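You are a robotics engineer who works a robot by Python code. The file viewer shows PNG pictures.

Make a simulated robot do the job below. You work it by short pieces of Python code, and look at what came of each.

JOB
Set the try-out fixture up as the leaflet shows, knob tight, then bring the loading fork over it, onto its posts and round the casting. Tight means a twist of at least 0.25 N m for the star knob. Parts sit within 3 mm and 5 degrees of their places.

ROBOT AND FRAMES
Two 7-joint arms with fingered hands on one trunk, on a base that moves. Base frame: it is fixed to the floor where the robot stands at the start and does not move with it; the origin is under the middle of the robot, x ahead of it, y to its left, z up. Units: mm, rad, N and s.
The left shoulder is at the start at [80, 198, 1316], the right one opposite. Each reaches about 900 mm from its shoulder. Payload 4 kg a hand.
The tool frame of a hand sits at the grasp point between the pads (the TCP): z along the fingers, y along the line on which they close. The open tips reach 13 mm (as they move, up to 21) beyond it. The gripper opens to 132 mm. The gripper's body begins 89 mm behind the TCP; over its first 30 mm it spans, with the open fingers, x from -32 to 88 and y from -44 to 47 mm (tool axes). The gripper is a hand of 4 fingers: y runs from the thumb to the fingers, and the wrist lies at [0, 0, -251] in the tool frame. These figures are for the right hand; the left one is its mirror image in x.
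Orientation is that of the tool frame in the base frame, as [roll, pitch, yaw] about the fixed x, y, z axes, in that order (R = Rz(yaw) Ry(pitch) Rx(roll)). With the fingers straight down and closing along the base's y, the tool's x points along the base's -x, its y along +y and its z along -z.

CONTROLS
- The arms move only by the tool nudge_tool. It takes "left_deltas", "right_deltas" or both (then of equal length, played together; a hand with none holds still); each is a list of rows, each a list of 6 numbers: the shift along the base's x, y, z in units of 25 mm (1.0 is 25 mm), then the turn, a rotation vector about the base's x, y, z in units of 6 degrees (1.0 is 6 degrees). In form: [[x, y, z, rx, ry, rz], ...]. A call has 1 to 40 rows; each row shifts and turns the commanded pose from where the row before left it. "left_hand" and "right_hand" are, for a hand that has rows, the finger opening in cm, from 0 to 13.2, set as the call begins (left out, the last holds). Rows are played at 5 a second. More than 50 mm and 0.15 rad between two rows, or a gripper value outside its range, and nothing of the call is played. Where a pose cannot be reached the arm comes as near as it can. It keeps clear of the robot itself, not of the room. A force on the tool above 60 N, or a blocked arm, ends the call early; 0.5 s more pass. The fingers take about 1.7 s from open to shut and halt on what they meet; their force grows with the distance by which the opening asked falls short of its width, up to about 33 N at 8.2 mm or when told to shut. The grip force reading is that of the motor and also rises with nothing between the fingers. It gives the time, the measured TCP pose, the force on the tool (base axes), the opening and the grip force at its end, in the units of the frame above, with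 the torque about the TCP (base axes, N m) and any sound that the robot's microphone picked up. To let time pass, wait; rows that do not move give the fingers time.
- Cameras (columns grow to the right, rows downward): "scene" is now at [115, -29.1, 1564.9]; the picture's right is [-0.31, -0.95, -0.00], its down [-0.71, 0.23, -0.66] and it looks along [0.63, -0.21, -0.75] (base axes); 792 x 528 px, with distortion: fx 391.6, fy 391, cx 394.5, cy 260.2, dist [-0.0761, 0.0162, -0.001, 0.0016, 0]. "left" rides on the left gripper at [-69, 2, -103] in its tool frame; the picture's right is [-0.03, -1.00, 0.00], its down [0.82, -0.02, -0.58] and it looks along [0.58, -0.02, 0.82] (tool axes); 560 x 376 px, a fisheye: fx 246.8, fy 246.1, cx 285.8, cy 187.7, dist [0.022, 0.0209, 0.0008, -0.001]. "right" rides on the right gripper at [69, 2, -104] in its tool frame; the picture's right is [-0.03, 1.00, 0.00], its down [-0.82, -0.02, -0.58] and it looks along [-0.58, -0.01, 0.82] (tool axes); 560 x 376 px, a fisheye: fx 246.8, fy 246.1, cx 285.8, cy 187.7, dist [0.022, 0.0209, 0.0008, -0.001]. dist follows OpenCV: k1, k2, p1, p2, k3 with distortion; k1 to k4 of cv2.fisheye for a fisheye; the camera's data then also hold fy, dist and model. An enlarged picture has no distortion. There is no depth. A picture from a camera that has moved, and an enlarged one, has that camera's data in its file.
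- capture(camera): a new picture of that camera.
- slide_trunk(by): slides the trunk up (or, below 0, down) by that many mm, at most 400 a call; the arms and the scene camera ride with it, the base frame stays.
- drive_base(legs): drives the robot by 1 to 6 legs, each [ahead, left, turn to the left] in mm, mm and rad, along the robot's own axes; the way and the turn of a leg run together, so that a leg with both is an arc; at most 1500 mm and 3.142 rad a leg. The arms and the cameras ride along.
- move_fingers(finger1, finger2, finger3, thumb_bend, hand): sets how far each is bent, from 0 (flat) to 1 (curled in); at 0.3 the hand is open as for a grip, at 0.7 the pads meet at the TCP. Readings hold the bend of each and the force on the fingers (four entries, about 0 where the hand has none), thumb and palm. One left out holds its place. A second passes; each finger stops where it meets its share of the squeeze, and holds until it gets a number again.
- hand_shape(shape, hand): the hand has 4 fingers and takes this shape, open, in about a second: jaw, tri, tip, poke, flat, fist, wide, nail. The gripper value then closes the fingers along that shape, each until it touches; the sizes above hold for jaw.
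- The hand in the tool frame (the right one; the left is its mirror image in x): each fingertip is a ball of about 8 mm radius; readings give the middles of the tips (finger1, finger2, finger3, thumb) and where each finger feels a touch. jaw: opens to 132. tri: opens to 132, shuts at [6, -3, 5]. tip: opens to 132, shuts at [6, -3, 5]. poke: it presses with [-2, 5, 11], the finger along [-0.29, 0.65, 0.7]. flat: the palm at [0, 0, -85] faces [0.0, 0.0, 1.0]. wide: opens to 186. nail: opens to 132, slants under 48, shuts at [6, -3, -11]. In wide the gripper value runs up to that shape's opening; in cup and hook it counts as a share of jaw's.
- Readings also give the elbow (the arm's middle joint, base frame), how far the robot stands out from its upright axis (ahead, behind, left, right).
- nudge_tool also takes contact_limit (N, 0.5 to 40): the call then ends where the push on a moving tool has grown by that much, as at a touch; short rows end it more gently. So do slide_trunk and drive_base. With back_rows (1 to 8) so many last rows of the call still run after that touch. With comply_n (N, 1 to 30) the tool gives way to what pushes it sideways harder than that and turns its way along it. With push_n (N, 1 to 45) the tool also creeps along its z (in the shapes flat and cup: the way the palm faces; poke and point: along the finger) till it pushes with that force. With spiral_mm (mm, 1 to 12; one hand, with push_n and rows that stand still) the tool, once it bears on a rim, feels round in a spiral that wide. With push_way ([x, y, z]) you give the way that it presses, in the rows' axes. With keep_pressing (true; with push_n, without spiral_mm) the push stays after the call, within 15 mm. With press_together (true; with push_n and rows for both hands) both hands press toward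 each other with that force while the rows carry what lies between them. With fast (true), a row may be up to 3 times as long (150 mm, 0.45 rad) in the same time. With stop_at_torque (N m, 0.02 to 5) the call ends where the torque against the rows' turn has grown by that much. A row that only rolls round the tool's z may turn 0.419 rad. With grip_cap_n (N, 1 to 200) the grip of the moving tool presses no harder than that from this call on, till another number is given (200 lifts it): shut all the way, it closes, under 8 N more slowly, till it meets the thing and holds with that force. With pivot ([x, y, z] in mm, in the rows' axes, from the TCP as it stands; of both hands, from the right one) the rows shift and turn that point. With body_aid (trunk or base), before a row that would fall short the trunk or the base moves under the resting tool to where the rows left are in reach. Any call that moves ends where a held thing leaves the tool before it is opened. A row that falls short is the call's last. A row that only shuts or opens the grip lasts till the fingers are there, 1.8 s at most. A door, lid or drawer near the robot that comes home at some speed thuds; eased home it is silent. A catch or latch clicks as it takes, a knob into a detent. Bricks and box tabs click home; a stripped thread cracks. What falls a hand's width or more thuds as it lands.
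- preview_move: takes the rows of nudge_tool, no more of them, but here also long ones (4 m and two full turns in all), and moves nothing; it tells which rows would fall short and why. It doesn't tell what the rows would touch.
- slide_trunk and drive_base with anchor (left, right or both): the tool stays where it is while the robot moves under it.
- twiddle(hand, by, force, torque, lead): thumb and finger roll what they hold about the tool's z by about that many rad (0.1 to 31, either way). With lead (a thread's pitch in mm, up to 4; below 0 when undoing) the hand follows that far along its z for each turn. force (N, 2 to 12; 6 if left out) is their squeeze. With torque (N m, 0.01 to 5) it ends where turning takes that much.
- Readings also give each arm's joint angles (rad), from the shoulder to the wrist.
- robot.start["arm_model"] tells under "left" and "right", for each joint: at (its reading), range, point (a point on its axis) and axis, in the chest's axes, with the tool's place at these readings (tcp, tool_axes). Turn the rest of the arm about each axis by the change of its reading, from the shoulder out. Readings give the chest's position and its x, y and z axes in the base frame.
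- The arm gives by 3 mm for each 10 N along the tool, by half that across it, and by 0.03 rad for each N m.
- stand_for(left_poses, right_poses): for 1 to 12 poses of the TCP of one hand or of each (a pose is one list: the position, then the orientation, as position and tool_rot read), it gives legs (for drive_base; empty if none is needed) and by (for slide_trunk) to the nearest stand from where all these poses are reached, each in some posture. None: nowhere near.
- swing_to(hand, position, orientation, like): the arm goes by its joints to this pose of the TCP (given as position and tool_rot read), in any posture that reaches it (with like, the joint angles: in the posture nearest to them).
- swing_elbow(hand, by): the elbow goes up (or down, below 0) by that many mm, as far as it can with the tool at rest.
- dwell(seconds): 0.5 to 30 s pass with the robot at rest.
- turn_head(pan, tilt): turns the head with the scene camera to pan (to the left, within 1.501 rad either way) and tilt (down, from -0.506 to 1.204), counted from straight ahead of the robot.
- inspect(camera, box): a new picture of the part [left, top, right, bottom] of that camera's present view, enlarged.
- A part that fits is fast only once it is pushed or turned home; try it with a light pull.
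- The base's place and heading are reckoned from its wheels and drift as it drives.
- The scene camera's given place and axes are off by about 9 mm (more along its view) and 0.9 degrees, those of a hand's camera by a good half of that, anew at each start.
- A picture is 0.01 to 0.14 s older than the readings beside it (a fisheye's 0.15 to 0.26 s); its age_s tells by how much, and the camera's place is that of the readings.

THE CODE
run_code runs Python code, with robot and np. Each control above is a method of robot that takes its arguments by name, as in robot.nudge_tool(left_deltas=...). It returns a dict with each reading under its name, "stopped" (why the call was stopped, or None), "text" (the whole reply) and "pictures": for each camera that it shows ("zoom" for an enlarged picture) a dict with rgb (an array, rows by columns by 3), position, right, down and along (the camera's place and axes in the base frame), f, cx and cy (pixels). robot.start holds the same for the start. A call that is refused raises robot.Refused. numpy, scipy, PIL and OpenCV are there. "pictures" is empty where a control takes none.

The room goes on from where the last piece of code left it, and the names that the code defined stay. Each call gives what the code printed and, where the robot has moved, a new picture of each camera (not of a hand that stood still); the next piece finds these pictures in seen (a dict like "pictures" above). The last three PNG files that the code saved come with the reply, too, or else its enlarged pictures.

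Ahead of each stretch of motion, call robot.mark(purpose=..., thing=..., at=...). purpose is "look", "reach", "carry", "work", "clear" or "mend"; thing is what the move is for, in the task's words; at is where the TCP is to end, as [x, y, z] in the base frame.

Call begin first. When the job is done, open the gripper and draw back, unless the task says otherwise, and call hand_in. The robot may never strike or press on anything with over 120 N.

Request:
begin()

```text
The code runs in /workdir/runs/start0.
clock: 0.0
left_position: [388.9, -11.0, 987.4]
left_tool_rot: [3.142, -0.002, -3.141]
left_contact_force: [-0.1, 0.2, -0.3]
left_ft_torque: [-0.02, 0.01, -0.01]
left_grip_width: 131.9
left_grasp_force: 0.0
left_shape: jaw
left_bend: [0.3, 0.3, 0.3, 0.3]
left_finger forces: [0.0, 0.0, 0.1, 0.0, 0.0, 0.0]
left_fingertips: [[-18.8, 73.7, 4.8], [18.3, 73.8, 6.0], [18.0, -74.0, 5.2], [-17.9, -74.2, 5.2]]
left_joint angles: [-0.593, -0.517, 1.628, 0.946, 1.855, 2.852, -2.265]
left_elbow: [146.7, 150.9, 1127.4]
right_position: [386.7, -506.3, 985.8]
right_tool_rot: [3.141, 0.0, 3.141]
right_contact_force: [0.3, -0.2, -0.8]
right_ft_torque: [0.0, -0.01, -0.01]
right_grip_width: 131.9
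right_grasp_force: 0.1
right_shape: jaw
right_bend: [0.3, 0.3, 0.3, 0.3]
right_finger forces: [0.0, 0.0, 0.1, 0.0, 0.1, 0.0]
right_fingertips: [[18.1, 73.9, 5.2], [-18.1, 73.9, 5.2], [-18.0, -74.1, 5.2], [17.8, -73.9, 4.3]]
right_joint angles: [0.791, -0.147, 1.375, 0.833, 1.847, 2.861, -0.515]
right_elbow: [181.4, -300.3, 1126.6]
trunk travel left (down, up): [-725.0, 115.0]
robot x, y, heading: [1.0, 0.7, 0.001]
stands out: [483.0, 275.0, 322.0, 589.0]
chest position: [1.8, -1.5, 1316.0]
chest axes: [[1.0, 0.0, -0.0015], [0.0, 1.0, 0.0012], [0.0015, -0.0012, 1.0]]
head pan, tilt: [-0.318, 0.845]
at 0 s; pictures: scene, right, left
```

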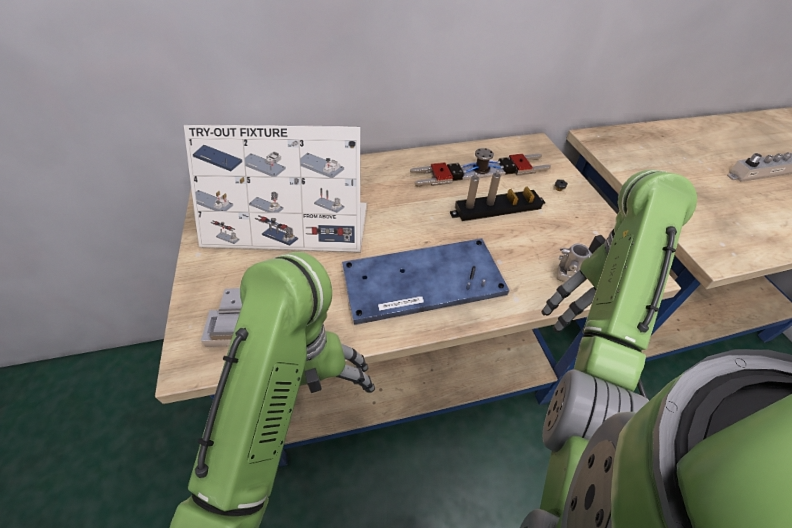

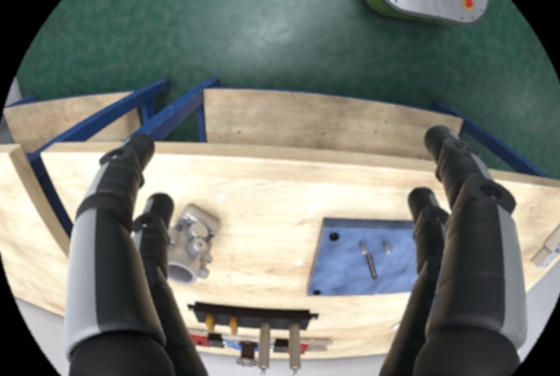

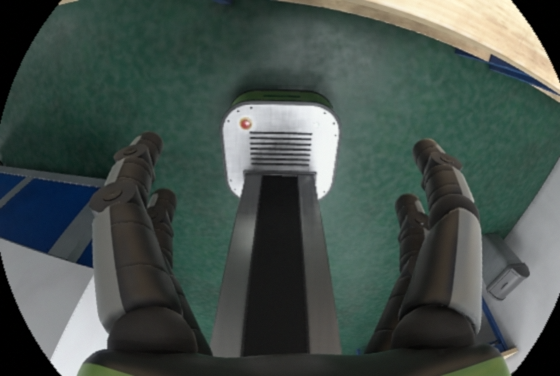

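```python
from PIL import Image
import os
print(os.getcwd())
def zoom(cam, box, name=None):
    r = robot.inspect(camera=cam, box=box)
    p = r['pictures']['zoom']
    if name: Image.fromarray(p['rgb']).save(name)
    return p
z1=zoom('scene',[180,118,372,258],'z1.png')
print({k:v for k,v in z1.items() if k!='rgb'}, z1['rgb'].shape)
z2=zoom('scene',[400,135,600,235],'z2.png')
z3=zoom('scene',[330,225,530,335],'z3.png')
print({k:v for k,v in robot.start.items() if k not in('pictures','text')})
print({k:v for k,v in robot.start['pictures']['scene'].items() if k!='rgb'})
print({k:v for k,v in robot.start['pictures']['right'].items() if k!='rgb'})
```

```text
/workdir/runs/start0
{'position': array([ 115. ,  -29.1, 1564.9]), 'right': array([-3.125e-01, -9.499e-01, -7.000e-04]), 'down': array([-0.7116,  0.2346, -0.6623]), 'along': array([ 0.6293, -0.2065, -0.7493]), 'f': 1414.7, 'cx': 837.6, 'cy': 531.2, 'age_s': 0.043} (524, 792, 3)
{'stopped': None, 'clock': 0.0, 'left_position': [388.9, -11.0, 987.4], 'left_tool_rot': [3.142, -0.002, -3.141], 'left_contact_force': [-0.1, 0.2, -0.3], 'left_ft_torque': [-0.02, 0.01, -0.01], 'left_grip_width': 131.9, 'left_grasp_force': 0.0, 'left_shape': 'jaw', 'left_bend': [0.3, 0.3, 0.3, 0.3], 'left_finger forces': [0.0, 0.0, 0.1, 0.0, 0.0, 0.0], 'left_fingertips': [[-18.8, 73.7, 4.8], [18.3, 73.8, 6.0], [18.0, -74.0, 5.2], [-17.9, -74.2, 5.2]], 'left_joint angles': [-0.593, -0.517, 1.628, 0.946, 1.855, 2.852, -2.265], 'left_elbow': [146.7, 150.9, 1127.4], 'right_position': [386.7, -506.3, 985.8], 'right_tool_rot': [3.141, 0.0, 3.141], 'right_contact_force': [0.3, -0.2, -0.8], 'right_ft_torque': [0.0, -0.01, -0.01], 'right_grip_width': 131.9, 'right_grasp_force': 0.1, 'right_shape': 'jaw', 'right_bend': [0.3, 0.3, 0.3, 0.3], 'right_finger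 forces': [0.0, 0.0, 0.1, 0.0, 0.1, 0.0], 'right_fingertips': [[18.1, 73.9, 5.2], [-18.1, 73.9, 5.2], [-18.0, -74.1, 5.2], [17.8, -73.9, 4.3]], 'right_joint angles': [0.791, -0.147, 1.375, 0.833, 1.847, 2.861, -0.515], 'right_elbow': [181.4, -300.3, 1126.6], 'trunk travel left (down, up)': [-725.0, 115.0], 'robot x, y, heading': [1.0, 0.7, 0.001], 'stands out': [483.0, 275.0, 322.0, 589.0], 'chest position': [1.8, -1.5, 1316.0], 'chest axes': [[1.0, 0.0, -0.0015], [0.0, 1.0, 0.0012], [0.0015, -0.0012, 1.0]], 'head pan, tilt': [-0.318, 0.845], 'arm_model': {'left': {'at': [-0.59289, -0.51627, 1.62892, 0.94614, 1.85476, 2.85152, -2.26474], 'range': [[-1.8675, 1.8675], [-1.15192, 2.16421], [-0.45379, 1.65806], [0.03491, 2.56563], [-2.86234, 2.86234], [-2.86234, 2.86234], [-3.00197, 3.00197]], 'point': [[77.8, 199.3, 100.1], [78.0, 199.1, 0.0], [9.4, 245.3, -146.2], [147.7, 152.2, -187.8], [233.2, 94.6, -173.7], [385.0, -7.7, -76.0], [385.2, -7.8, -146.0]], 'axis': [[-0.0015, 0.0012, 1.0], [-0.5587, -0.8294, 0.0002], [-0.5587, -0.8294, 0.0002], [-0.5587, -0.8294, 0.0002], [-0.7318, 0.4929, -0.4706], [-0.5549, 0.6664, 0.498], [-0.0021, 0.0014, 1.0]], 'slides': [False, False, False, False, False, False, False], 'tcp': [385.5, -8.1, -327.4], 'tool_axes': [[-1.0, 0.0, -0.0021], [0.0, 1.0, -0.0014], [0.0021, -0.0014, -1.0]]}, 'right': {'at': [0.79046, -0.14748, 1.37567, 0.83305, 1.84673, 2.86059, -0.5147], 'range': [[-1.8675, 1.8675], [-1.15192, 2.16421], [-0.45379, 1.65806], [0.03491, 2.56563], [-2.86234, 2.86234], [-2.86234, 2.86234], [-3.00197, 3.00197]], 'point': [[77.8, -195.8, 100.5], [78.0, -195.9, 0.5], [60.9, -178.6, -165.7], [180.7, -299.6, -187.8], [253.2, -372.9, -173.4], [381.8, -502.8, -75.3], [382.0, -503.0, -145.3]], 'axis': [[0.0015, -0.0012, -1.0], [-0.7107, -0.7035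, -0.0002], [-0.7107, -0.7035, -0.0002], [-0.7107, -0.7035, -0.0002], [0.6198, -0.6264, 0.4728], [0.7549, -0.4271, -0.4977], [0.0024, -0.0016, -1.0]], 'slides': [False, False, False, False, False, False, False], 'tcp': [382.4, -503.3, -326.7], 'tool_axes': [[-1.0, 0.0001, -0.0024], [0.0001, 1.0, -0.0016], [0.0024, -0.0016, -1.0]]}}}
{'position': array([ 115. ,  -29.1, 1564.9]), 'right': array([-3.125e-01, -9.499e-01, -7.000e-04]), 'down': array([-0.7116,  0.2346, -0.6623]), 'along': array([ 0.6293, -0.2065, -0.7493]), 'f': 391.6, 'cx': 394.5, 'cy': 260.2, 'fy': 391.0, 'dist': array([-0.0761,  0.0162, -0.001 ,  0.0016,  0.    ]), 'model': 'radial', 'age_s': 0.043}
{'position': array([ 315. , -502.5, 1088.8]), 'right': array([0.0248, 0.9997, 0.0012]), 'down': array([ 0.8161, -0.021 ,  0.5775]), 'along': array([ 0.5774, -0.0133, -0.8163]), 'f': 246.8, 'cx': 285.8, 'cy': 187.7, 'fy': 246.1, 'dist': array([ 0.022 ,  0.0209,  0.0008, -0.001 ]), 'model': 'fisheye', 'age_s': 0.194}
at 0 s; pictures: z1.png, z2.png, z3.png
```

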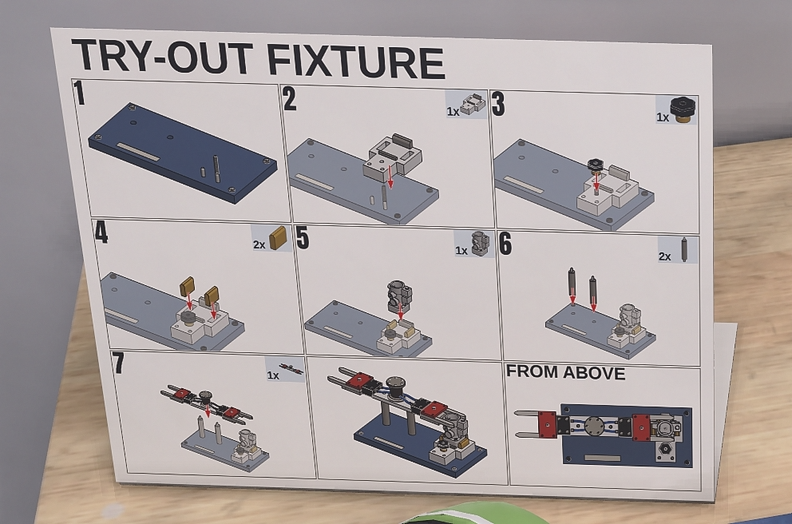

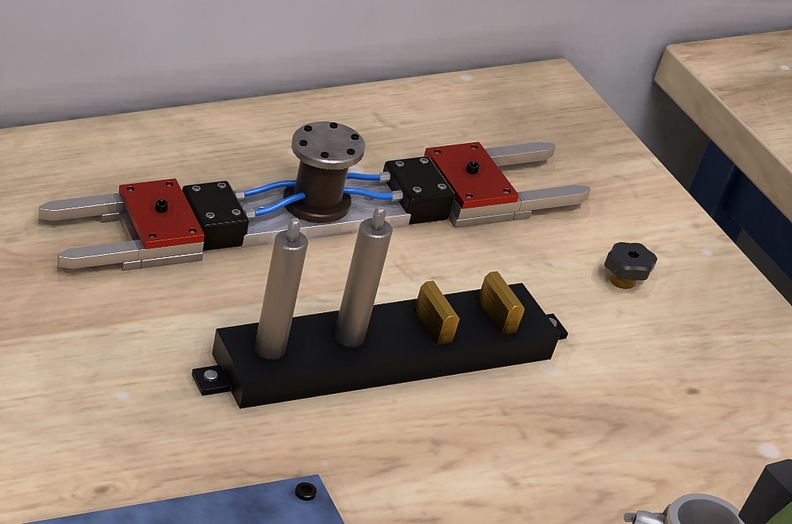

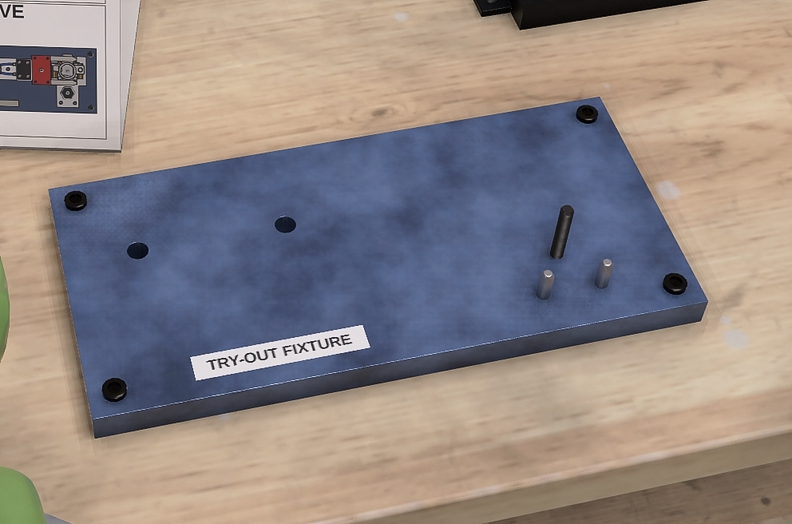

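```python
a=zoom('scene',[240,135,310,180],'a.png')
b=zoom('scene',[296,135,366,180],'b.png')
c=zoom('scene',[188,172,258,217],'c.png')
```

```text
at 0 s; pictures: a.png, b.png, c.png
```

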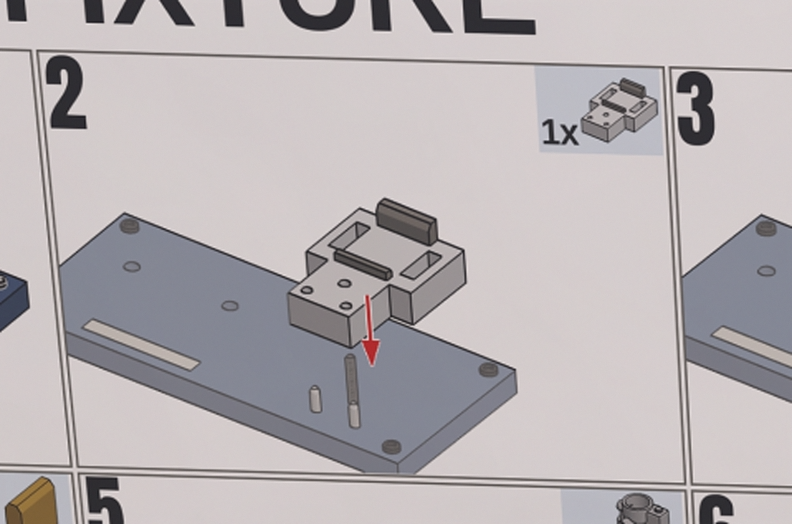

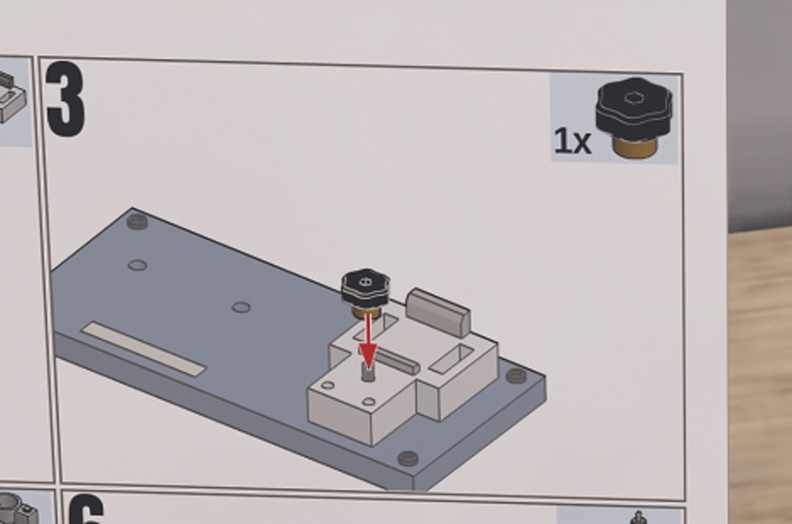

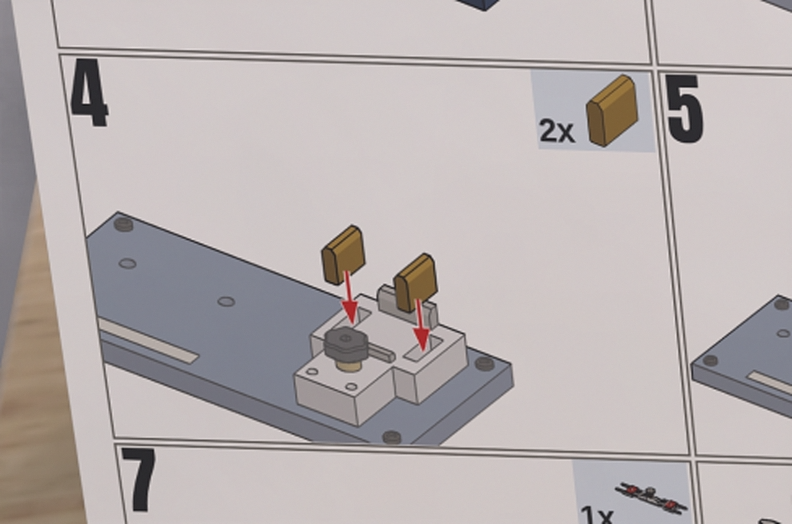

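```python
a=zoom('scene',[244,172,310,216],'a.png')
b=zoom('scene',[244,208,310,252],'b.png')
c=zoom('scene',[298,208,364,252],'c.png')
```

```text
at 0 s; pictures: a.png, b.png, c.png
```

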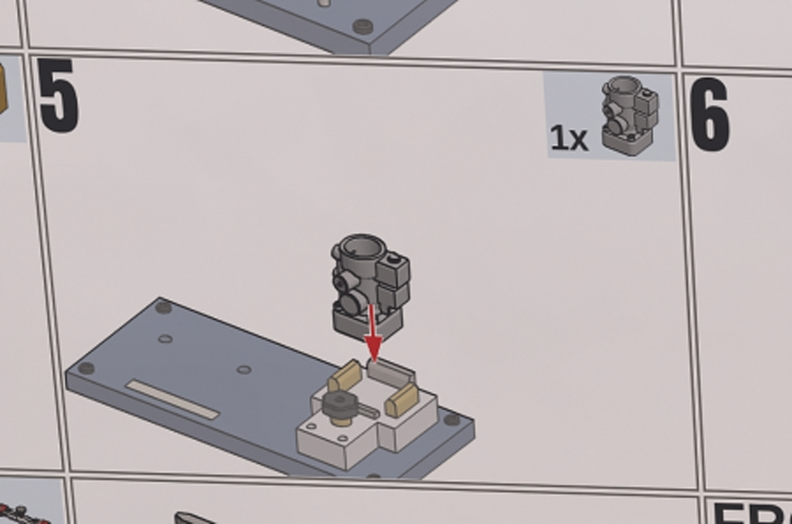

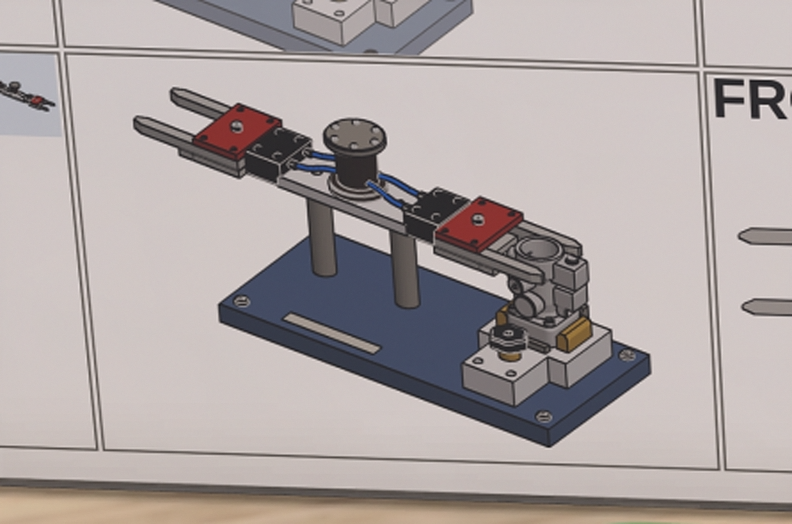

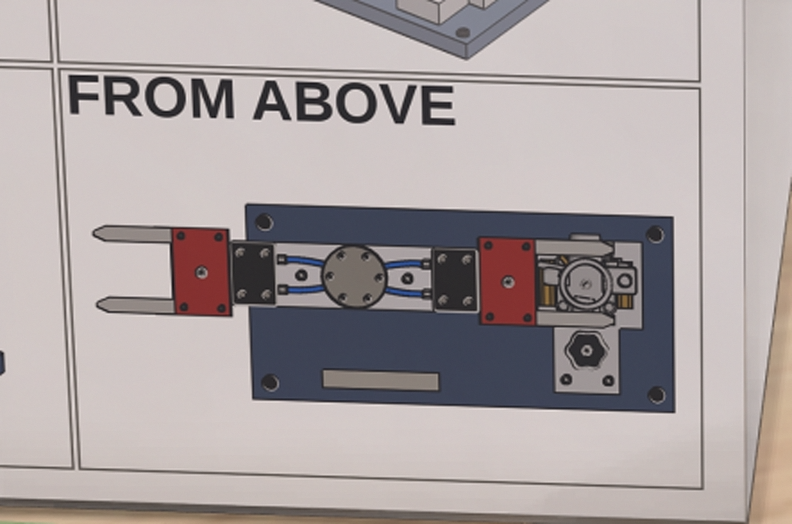

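```python
a=zoom('scene',[298,172,364,216],'a.png')
b=zoom('scene',[175,275,295,355],'b.png')
c=zoom('scene',[530,225,620,295],'c.png')
```

```text
at 0 s; pictures: a.png, b.png, c.png
```

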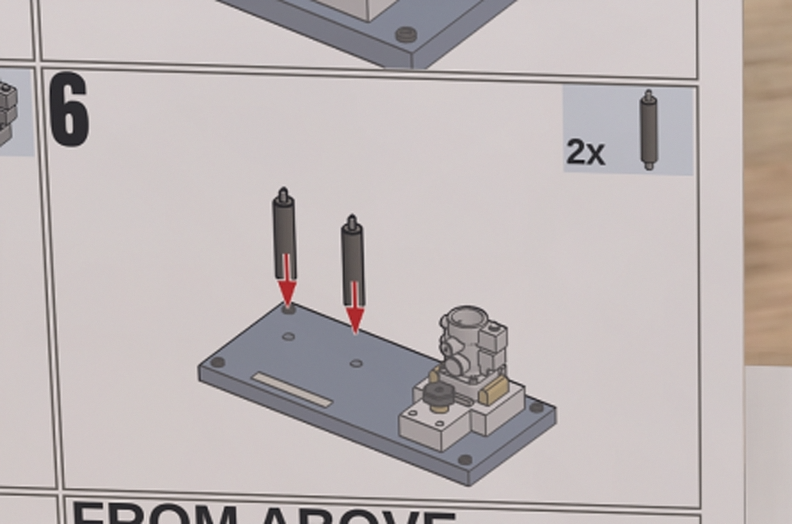

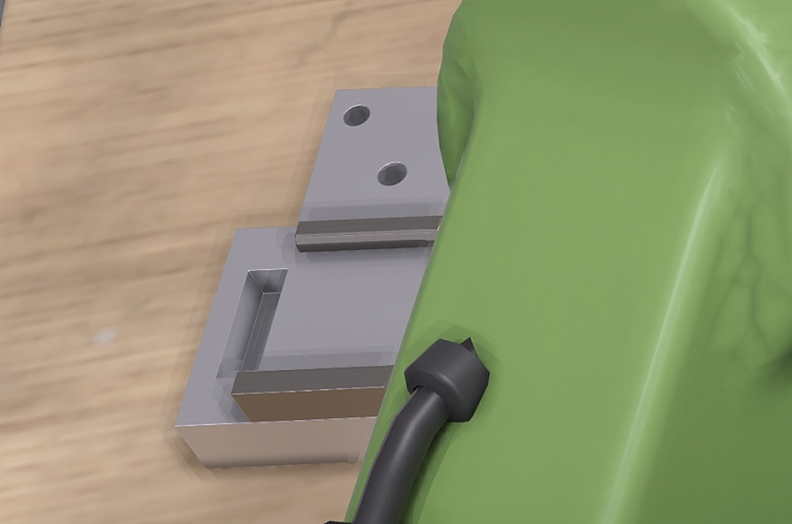

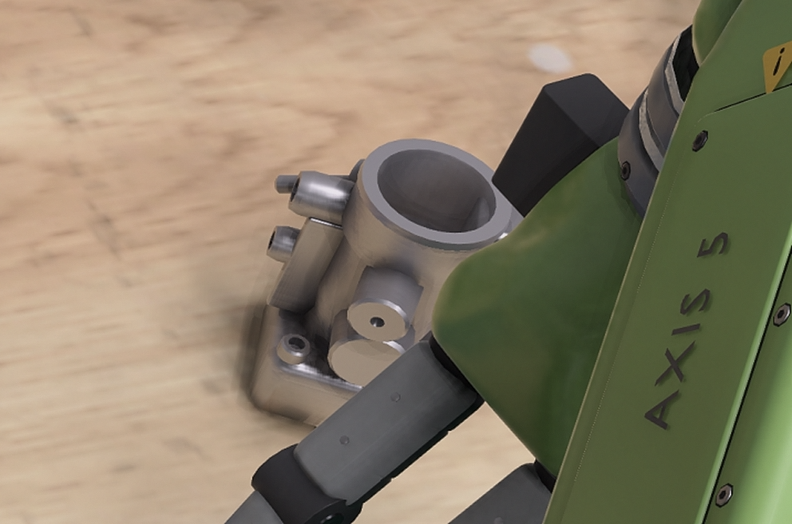

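```python
a=zoom('scene',[334,222,358,246],'a.png')
b=zoom('scene',[192,208,258,252],'b.png')
c=zoom('right',[140,190,260,300],'c.png')
```

```text
at 0 s; pictures: a.png, b.png, c.png
```

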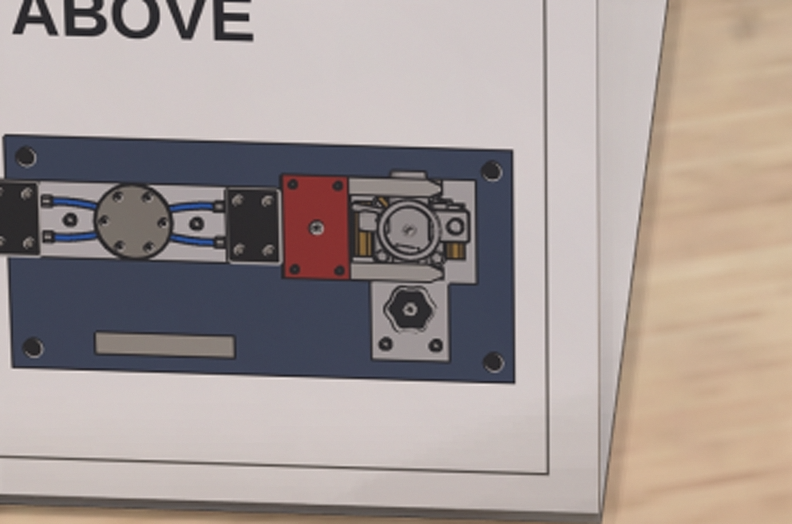

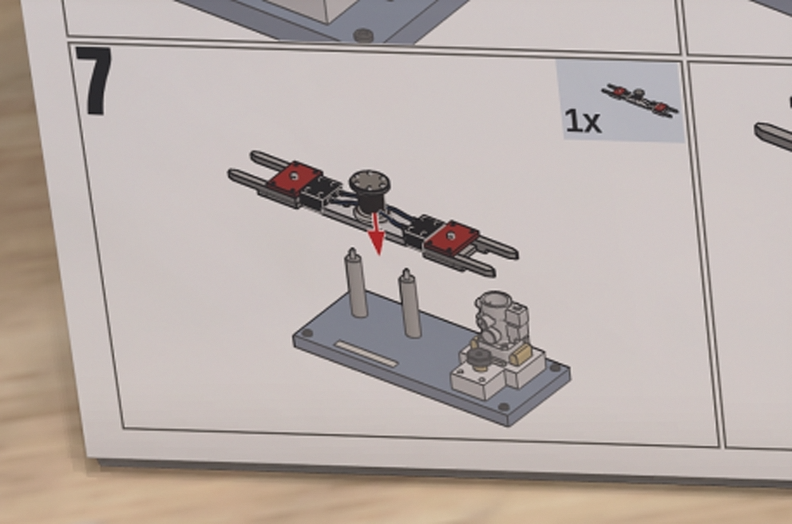

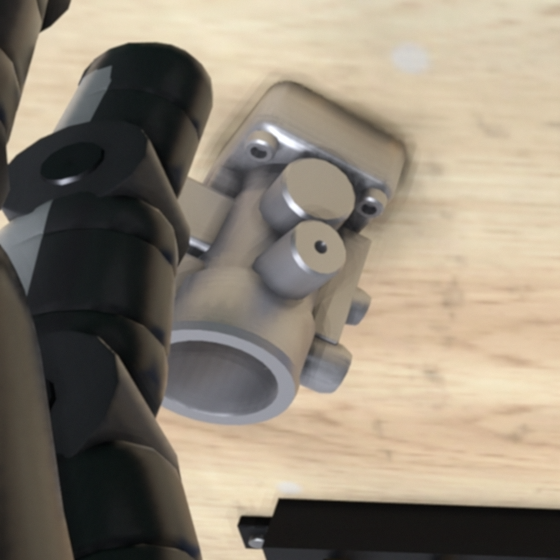

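```python
a=zoom('scene',[264,188,290,214],'a.png')
b=zoom('scene',[274,222,300,246],'b.png')
c=zoom('right',[160,280,360,376],'c.png')
```

```text
at 0 s; pictures: a.png, b.png, c.png
```

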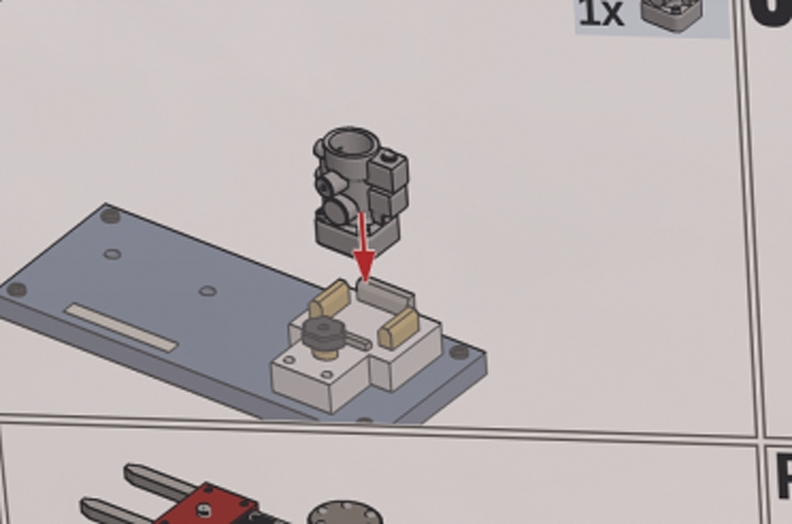

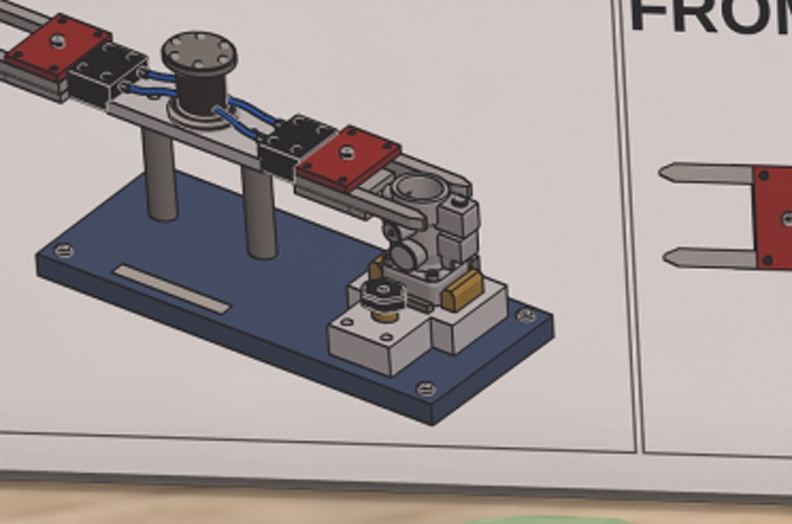

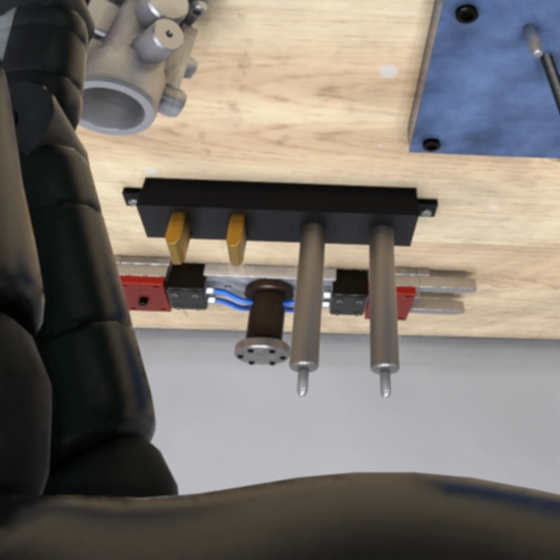

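```python
import cv2
from scipy.spatial.transform import Rotation as Rot
from scipy.optimize import least_squares
np.set_printoptions(precision=2, suppress=True, linewidth=150)
def camR(p): return np.array([p['right'],p['down'],p['along']],float).T
def ray(p,u,v):
    f=p['f']; fy=p.get('fy',f)
    K=np.array([[f,0,p['cx']],[0,fy,p['cy']],[0,0,1.]])
    pt=np.array([[[u,v]]],float)
    m=p.get('model')
    if m=='fisheye':
        x,y=(u-p['cx'])/f,(v-p['cy'])/fy
        td=np.hypot(x,y); k=p['dist']; t=td
        for _ in range(20):
            t=t-(t*(1+k[0]*t**2+k[1]*t**4+k[2]*t**6+k[3]*t**8)-td)/(1+3*k[0]*t**2+5*k[1]*t**4+7*k[2]*t**6+9*k[3]*t**8)
        d=np.array([np.sin(t)*x/max(td,1e-9),np.sin(t)*y/max(td,1e-9),np.cos(t)])
    elif m=='radial':
        q=cv2.undistortPointsIter(pt,K,np.array(p['dist']),None,None,(3,50,1e-9))[0,0]
        d=np.array([q[0],q[1],1])
    else:
        d=np.array([(u-p['cx'])/f,(v-p['cy'])/fy,1])
    d=camR(p)@d
    return np.array(p['position'],float), d/np.linalg.norm(d)
def proj(p,X):
    c=camR(p).T@(np.array(X,float)-p['position']); f=p['f']; fy=p.get('fy',f); m=p.get('model')
    if m=='fisheye':
        r=np.hypot(c[0],c[1]); t=np.arctan2(r,c[2]); k=p['dist']
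        td=t*(1+k[0]*t**2+k[1]*t**4+k[2]*t**6+k[3]*t**8)
        return np.array([p['cx']+f*td*c[0]/r,p['cy']+fy*td*c[1]/r])
    x,y=c[0]/c[2],c[1]/c[2]
    if m=='radial':
        k1,k2,p1,p2,k3=p['dist']; r2=x*x+y*y; s=1+k1*r2+k2*r2*r2+k3*r2**3
        x,y=x*s+2*p1*x*y+p2*(r2+2*x*x), y*s+p1*(r2+2*y*y)+2*p2*x*y
    return np.array([p['cx']+f*x,p['cy']+fy*y])
def onz(p,u,v,z):
    o,d=ray(p,u,v); return o+d*(z-o[2])/d[2]
def tri(*obs):
    A=np.zeros((3,3)); b=np.zeros(3); rs=[]
    for p,u,v in obs:
        o,d=ray(p,u,v); M=np.eye(3)-np.outer(d,d); A+=M; b+=M@o; rs.append((o,M))
    X=np.linalg.solve(A,b)
    return X,[round(float(np.linalg.norm(M@(X-o))),1) for o,M in rs]
S0=robot.start['pictures']['scene']; R0=robot.start['pictures']['right']; L0=robot.start['pictures']['left']
r1=zoom('right',[300,205,420,305],'a.png')
r2=zoom('right',[180,290,330,376],'b.png')
s1=zoom('scene',[450,230,520,300],'c.png')
for p in (r1,r2,s1): print({k:v for k,v in p.items() if k!='rgb'}, p['rgb'].shape)
```

```text
{'position': array([ 315. , -502.5, 1088.8]), 'right': array([0.02, 1.  , 0.  ]), 'down': array([ 0.82, -0.02,  0.58]), 'along': array([ 0.58, -0.01, -0.82]), 'f': 947.9, 'cx': -54.8, 'cy': -22.9, 'age_s': 0.194} (560, 560, 3)
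{'position': array([ 315. , -502.5, 1088.8]), 'right': array([0.02, 1.  , 0.  ]), 'down': array([ 0.82, -0.02,  0.58]), 'along': array([ 0.58, -0.01, -0.82]), 'f': 716.4, 'cx': 401.5, 'cy': -236.9, 'age_s': 0.194} (560, 560, 3)
{'position': array([ 115. ,  -29.1, 1564.9]), 'right': array([-0.31, -0.95, -0.  ]), 'down': array([-0.71,  0.23, -0.66]), 'along': array([ 0.63, -0.21, -0.75]), 'f': 2904.1, 'cx': -278.7, 'cy': 225.4, 'age_s': 0.043} (524, 792, 3)
at 0 s; pictures: a.png, b.png, c.png
```

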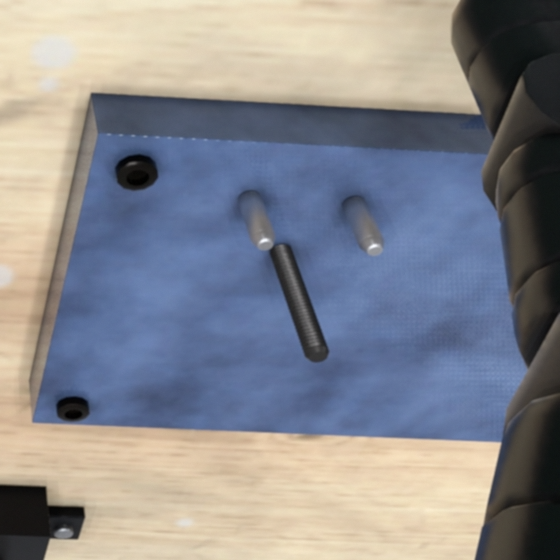

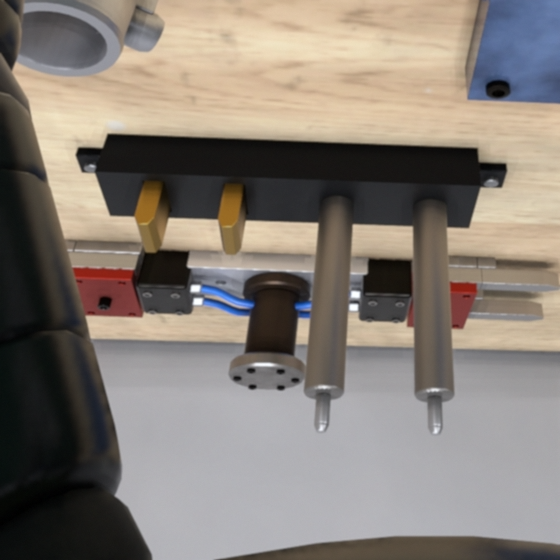

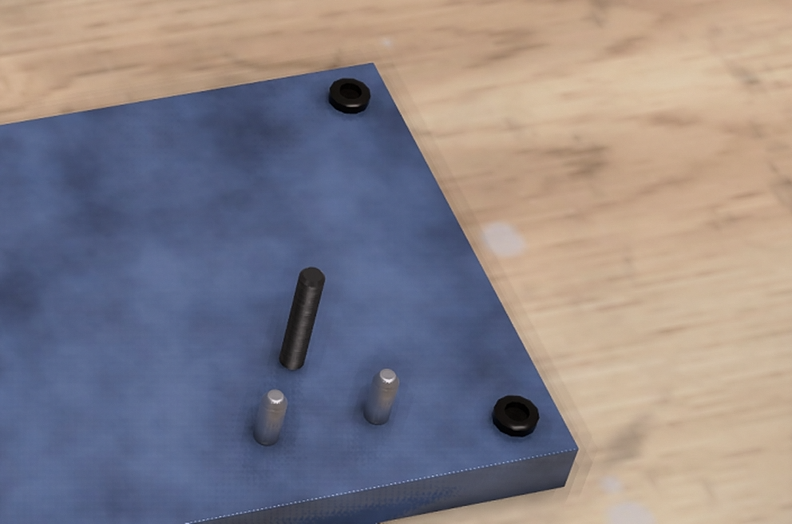

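```python
pts={'cornerNR':((s1,578,449),(r1,98,133)),
'cornerNRbot':((s1,565,486),(r1,91,93)),
'cornerFR':((s1,374,63),(r1,33,422)),
'screwNR':((s1,516,410),(r1,137,176)),
'screwFR':((s1,349,92),(r1,73,412)),
'pinR':((s1,387,375),(r1,265,243)),
'pinL':((s1,275,396),(r1,375,248)),
'stud':((s1,312,275),(r1,317,353)),
'postL':((z2,294,221),(r2,435,432)),
'postR':((z2,380,210),(r2,322,430)),
'forktop':((z2,328,141),(r2,267,378)),
'rackscrewL':((z2,210,375),(r2,492,182)),
'rackscrewR':((z2,553,322),(r2,90,167)),
}
for k,o in pts.items(): print(k,*tri(*o))
```

```text
cornerNR [ 552.37 -452.94  845.08] [3.4, 3.4]
cornerNRbot [ 552.34 -453.1   824.91] [2.9, 2.9]
cornerFR [ 721.23 -469.16  852.19] [6.9, 6.9]
screwNR [ 568.17 -438.7   851.13] [3.4, 3.4]
screwFR [ 708.67 -452.49  855.2 ] [6.6, 6.6]
pinR [ 580.17 -396.54  871.51] [3.8, 3.8]
pinL [ 581.75 -359.17  873.58] [3.4, 3.4]
stud [ 606.82 -380.66  895.91] [4.6, 4.6]
postL [ 835.31 -490.22  973.88] [10.0, 10.0]
postR [ 827.51 -550.28  974.23] [10.5, 10.5]
forktop [ 998.72 -612.16  908.65] [11.2, 11.2]
rackscrewL [ 844.52 -447.29  842.49] [7.7, 7.7]
rackscrewR [ 819.43 -720.79  840.35] [10.4, 10.4]
at 0 s; pictures: none, as the robot has not moved
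```

```python
zt=826
for k,(u,v) in {'tableFL':(157,399),'table front mid':(400,350),'table front r':(540,321),'tableBR':(543,134),'tableB':(365,155),'leafletL':(198,247),'leafletR':(360,251),'tab2FL':(706,285),'tab2BL':(568,131)}.items():
    print(k,onz(S0,u,v,zt))
for k,(u,v) in {'NL':(93,417),'FL':(49,189),'FR':(600,97),'NR':(708,301),'hole1':(138,250),'hole2':(285,224),'pinL':(544,294),'pinR':(603,283),'stud':(557,254)}.items():
    print(k,onz(z3,u,v,846))
print('knob',onz(z2,622,282,zt), onz(z2,632,256,zt+30))
print('fork', onz(z2,40,215,zt+8),onz(z2,60,262,zt+8),onz(z2,555,148,zt+8),onz(z2,590,190,zt+8))
nb=zoom('scene',[175,275,295,355],'a.png')
for k,(u,v) in {'a':(176,427),'b':(236,229),'c':(336,90),'d':(298,228),'hole':(356,115),'hole2':(392,173)}.items():
    print(k,onz(nb,u,v,zt+30))
print(onz(nb,207,467,zt))
cs=zoom('scene',[530,225,620,295],'b.png')
print('casting',onz(cs,252,400,zt))
Image.fromarray(L0['rgb']).resize((1120,752)).save('c.png')
print({k:v for k,v in L0.items() if k!='rgb'})
```

```text
tableFL [533.98 328.18 826.  ]
table front mid [ 492.36 -164.81  826.  ]
table front r [ 461.08 -484.53  826.  ]
tableBR [1145.22 -930.27  826.  ]
tableB [1210.84 -285.56  826.  ]
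leafletL [943.   248.16 826.  ]
leafletR [ 793.43 -158.27  826.  ]
tab2FL [ 414.96 -939.68  826.  ]
tab2BL [ 1136.74 -1032.27   826.  ]
NL [583.2  -89.04 846.  ]
FL [ 753.84 -104.14  846.  ]
FR [ 719.11 -465.99  846.  ]
NR [ 548.21 -449.96  846.  ]
hole1 [ 689.43 -143.81  846.  ]
hole2 [ 681.04 -234.32  846.  ]
pinL [ 582.87 -361.19  846.  ]
pinR [ 579.39 -397.75  846.  ]
stud [ 607.82 -381.55  846.  ]
knob [ 851.57 -797.44  826.  ] [ 846.39 -791.7   856.  ]
fork [1064.94 -393.11  834.  ] [1002.37 -387.23  834.  ] [1017.38 -840.14  834.  ] [ 955.57 -833.97  834.  ]
a [622.97 229.57 856.  ]
b [697.69 210.34 856.  ]
c [749.55 175.4  856.  ]
d [691.41 189.97 856.  ]
hole [735.6  168.97 856.  ]
hole2 [705.25 157.94 856.  ]
[625.34 230.57 826.  ]
casting [ 553.86 -589.34  826.  ]
{'position': array([ 459.8,   -8.6, 1089.8]), 'right': array([ 0.03, -1.  , -0.  ]), 'down': array([-0.82, -0.02,  0.58]), 'along': array([-0.58, -0.01, -0.82]), 'f': 246.8, 'cx': 285.8, 'cy': 187.7, 'fy': 246.1, 'dist': array([ 0.02,  0.02,  0.  , -0.  ]), 'model': 'fisheye', 'age_s': 0.182}
at 0 s; pictures: a.png, b.png, c.png
```

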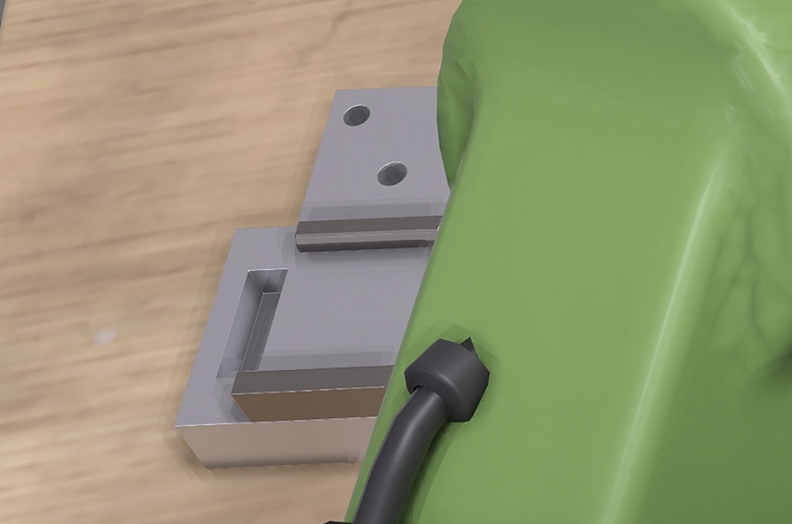

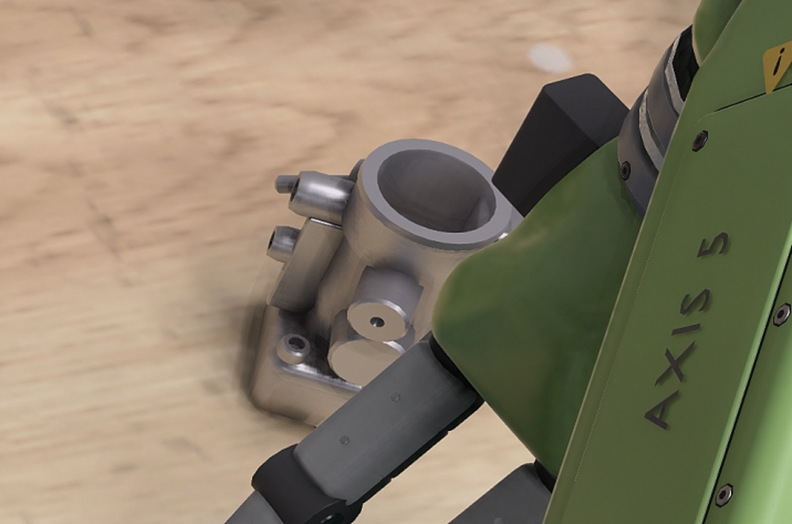

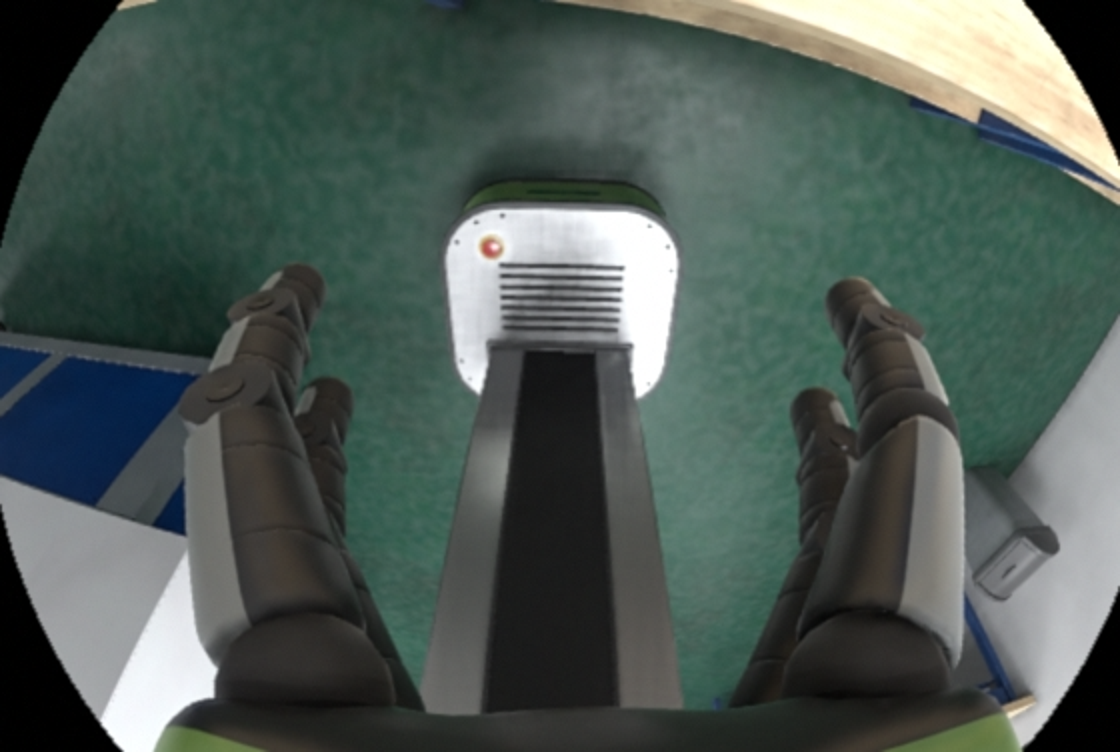

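```python
# shelf front edge: line in scene & right
def plane(p,a,b):
    o,d1=ray(p,*a); _,d2=ray(p,*b); n=np.cross(d1,d2); n/=np.linalg.norm(n); return n,n@o
def line2(P,Q,y):
    A=np.array([P[0],Q[0],[0,1,0]]); return np.linalg.solve(A,[P[1],Q[1],y])
P=plane(S0,(288,442),(557,380)); Q=plane(R0,(206,88),(461,118))
print('shelf',line2(P,Q,-300),line2(P,Q,-600))
for z in (0,100,150,200,250,300): print(z,onz(L0,281,102,z),onz(L0,224,130,z),onz(L0,339,130,z),onz(L0,247,174,z),onz(L0,315,174,z), onz(L0,281,90,z))
def pose(p,yaw=np.pi,pitch=0): return list(map(float,p))+[np.pi,pitch,yaw]
for nm,ps in {'fork':[pose([1000,-612,885]),pose([685,-189,1020])],
 'knob':[pose([850,-795,845]),pose([607,-381,920])],
 'all':[pose([850,-795,845]),pose([607,-381,920]),pose([835,-490,930]),pose([689,-144,950])],
 'nest':[pose([665,180,845]),pose([650,-380,920])]}.items():
    try:
        r=robot.stand_for(right_poses=ps); print(nm,r['text'])
    except Exception as e: print(nm,e)
a=zoom('left',[200,70,360,230],'a.png')
b=zoom('right',[340,0,520,60],'b.png')
c=zoom('scene',[260,320,620,480],'c.png')
```

```text
shelf [ 506.01 -300.    338.59] [ 471.68 -600.    357.  ]
0 [157.56   5.38   0.  ] [ 18.62 276.62   0.  ] [  31.45 -273.32    0.  ] [-230.5  177.7    0. ] [-221.45 -178.93    0.  ] [213.44   6.43   0.  ]
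100 [185.29   4.1  100.  ] [ 59.1  250.44 100.  ] [  70.75 -249.03  100.  ] [-167.16  160.61  100.  ] [-158.94 -163.3   100.  ] [236.04   5.05 100.  ]
150 [199.16   3.46 150.  ] [ 79.35 237.36 150.  ] [  90.41 -236.89  150.  ] [-135.49  152.06  150.  ] [-127.69 -155.49  150.  ] [247.35   4.36 150.  ]
200 [213.03   2.82 200.  ] [ 99.59 224.27 200.  ] [ 110.06 -224.74  200.  ] [-103.81  143.51  200.  ] [ -96.43 -147.67  200.  ] [258.65   3.67 200.  ]
250 [226.89   2.18 250.  ] [119.83 211.19 250.  ] [ 129.71 -212.6   250.  ] [-72.14 134.96 250.  ] [ -65.17 -139.86  250.  ] [269.95   2.98 250.  ]
300 [240.76   1.54 300.  ] [140.07 198.1  300.  ] [ 149.36 -200.45  300.  ] [-40.47 126.42 300.  ] [ -33.92 -132.04  300.  ] [281.26   2.29 300.  ]
fork legs: None
by: None
knob legs: [[225.0, -450.0, 0.0], [0.0, 0.0, 0.524]]
by: 0.0
all legs: [[150.0, -525.0, 0.0], [0.0, 0.0, 1.047]]
by: 0.0
nest legs: [[150.0, 0.0, 0.0], [0.0, 0.0, 0.524]]
by: 0.0
at 0 s; pictures: scene, a.png, b.png, c.png
```

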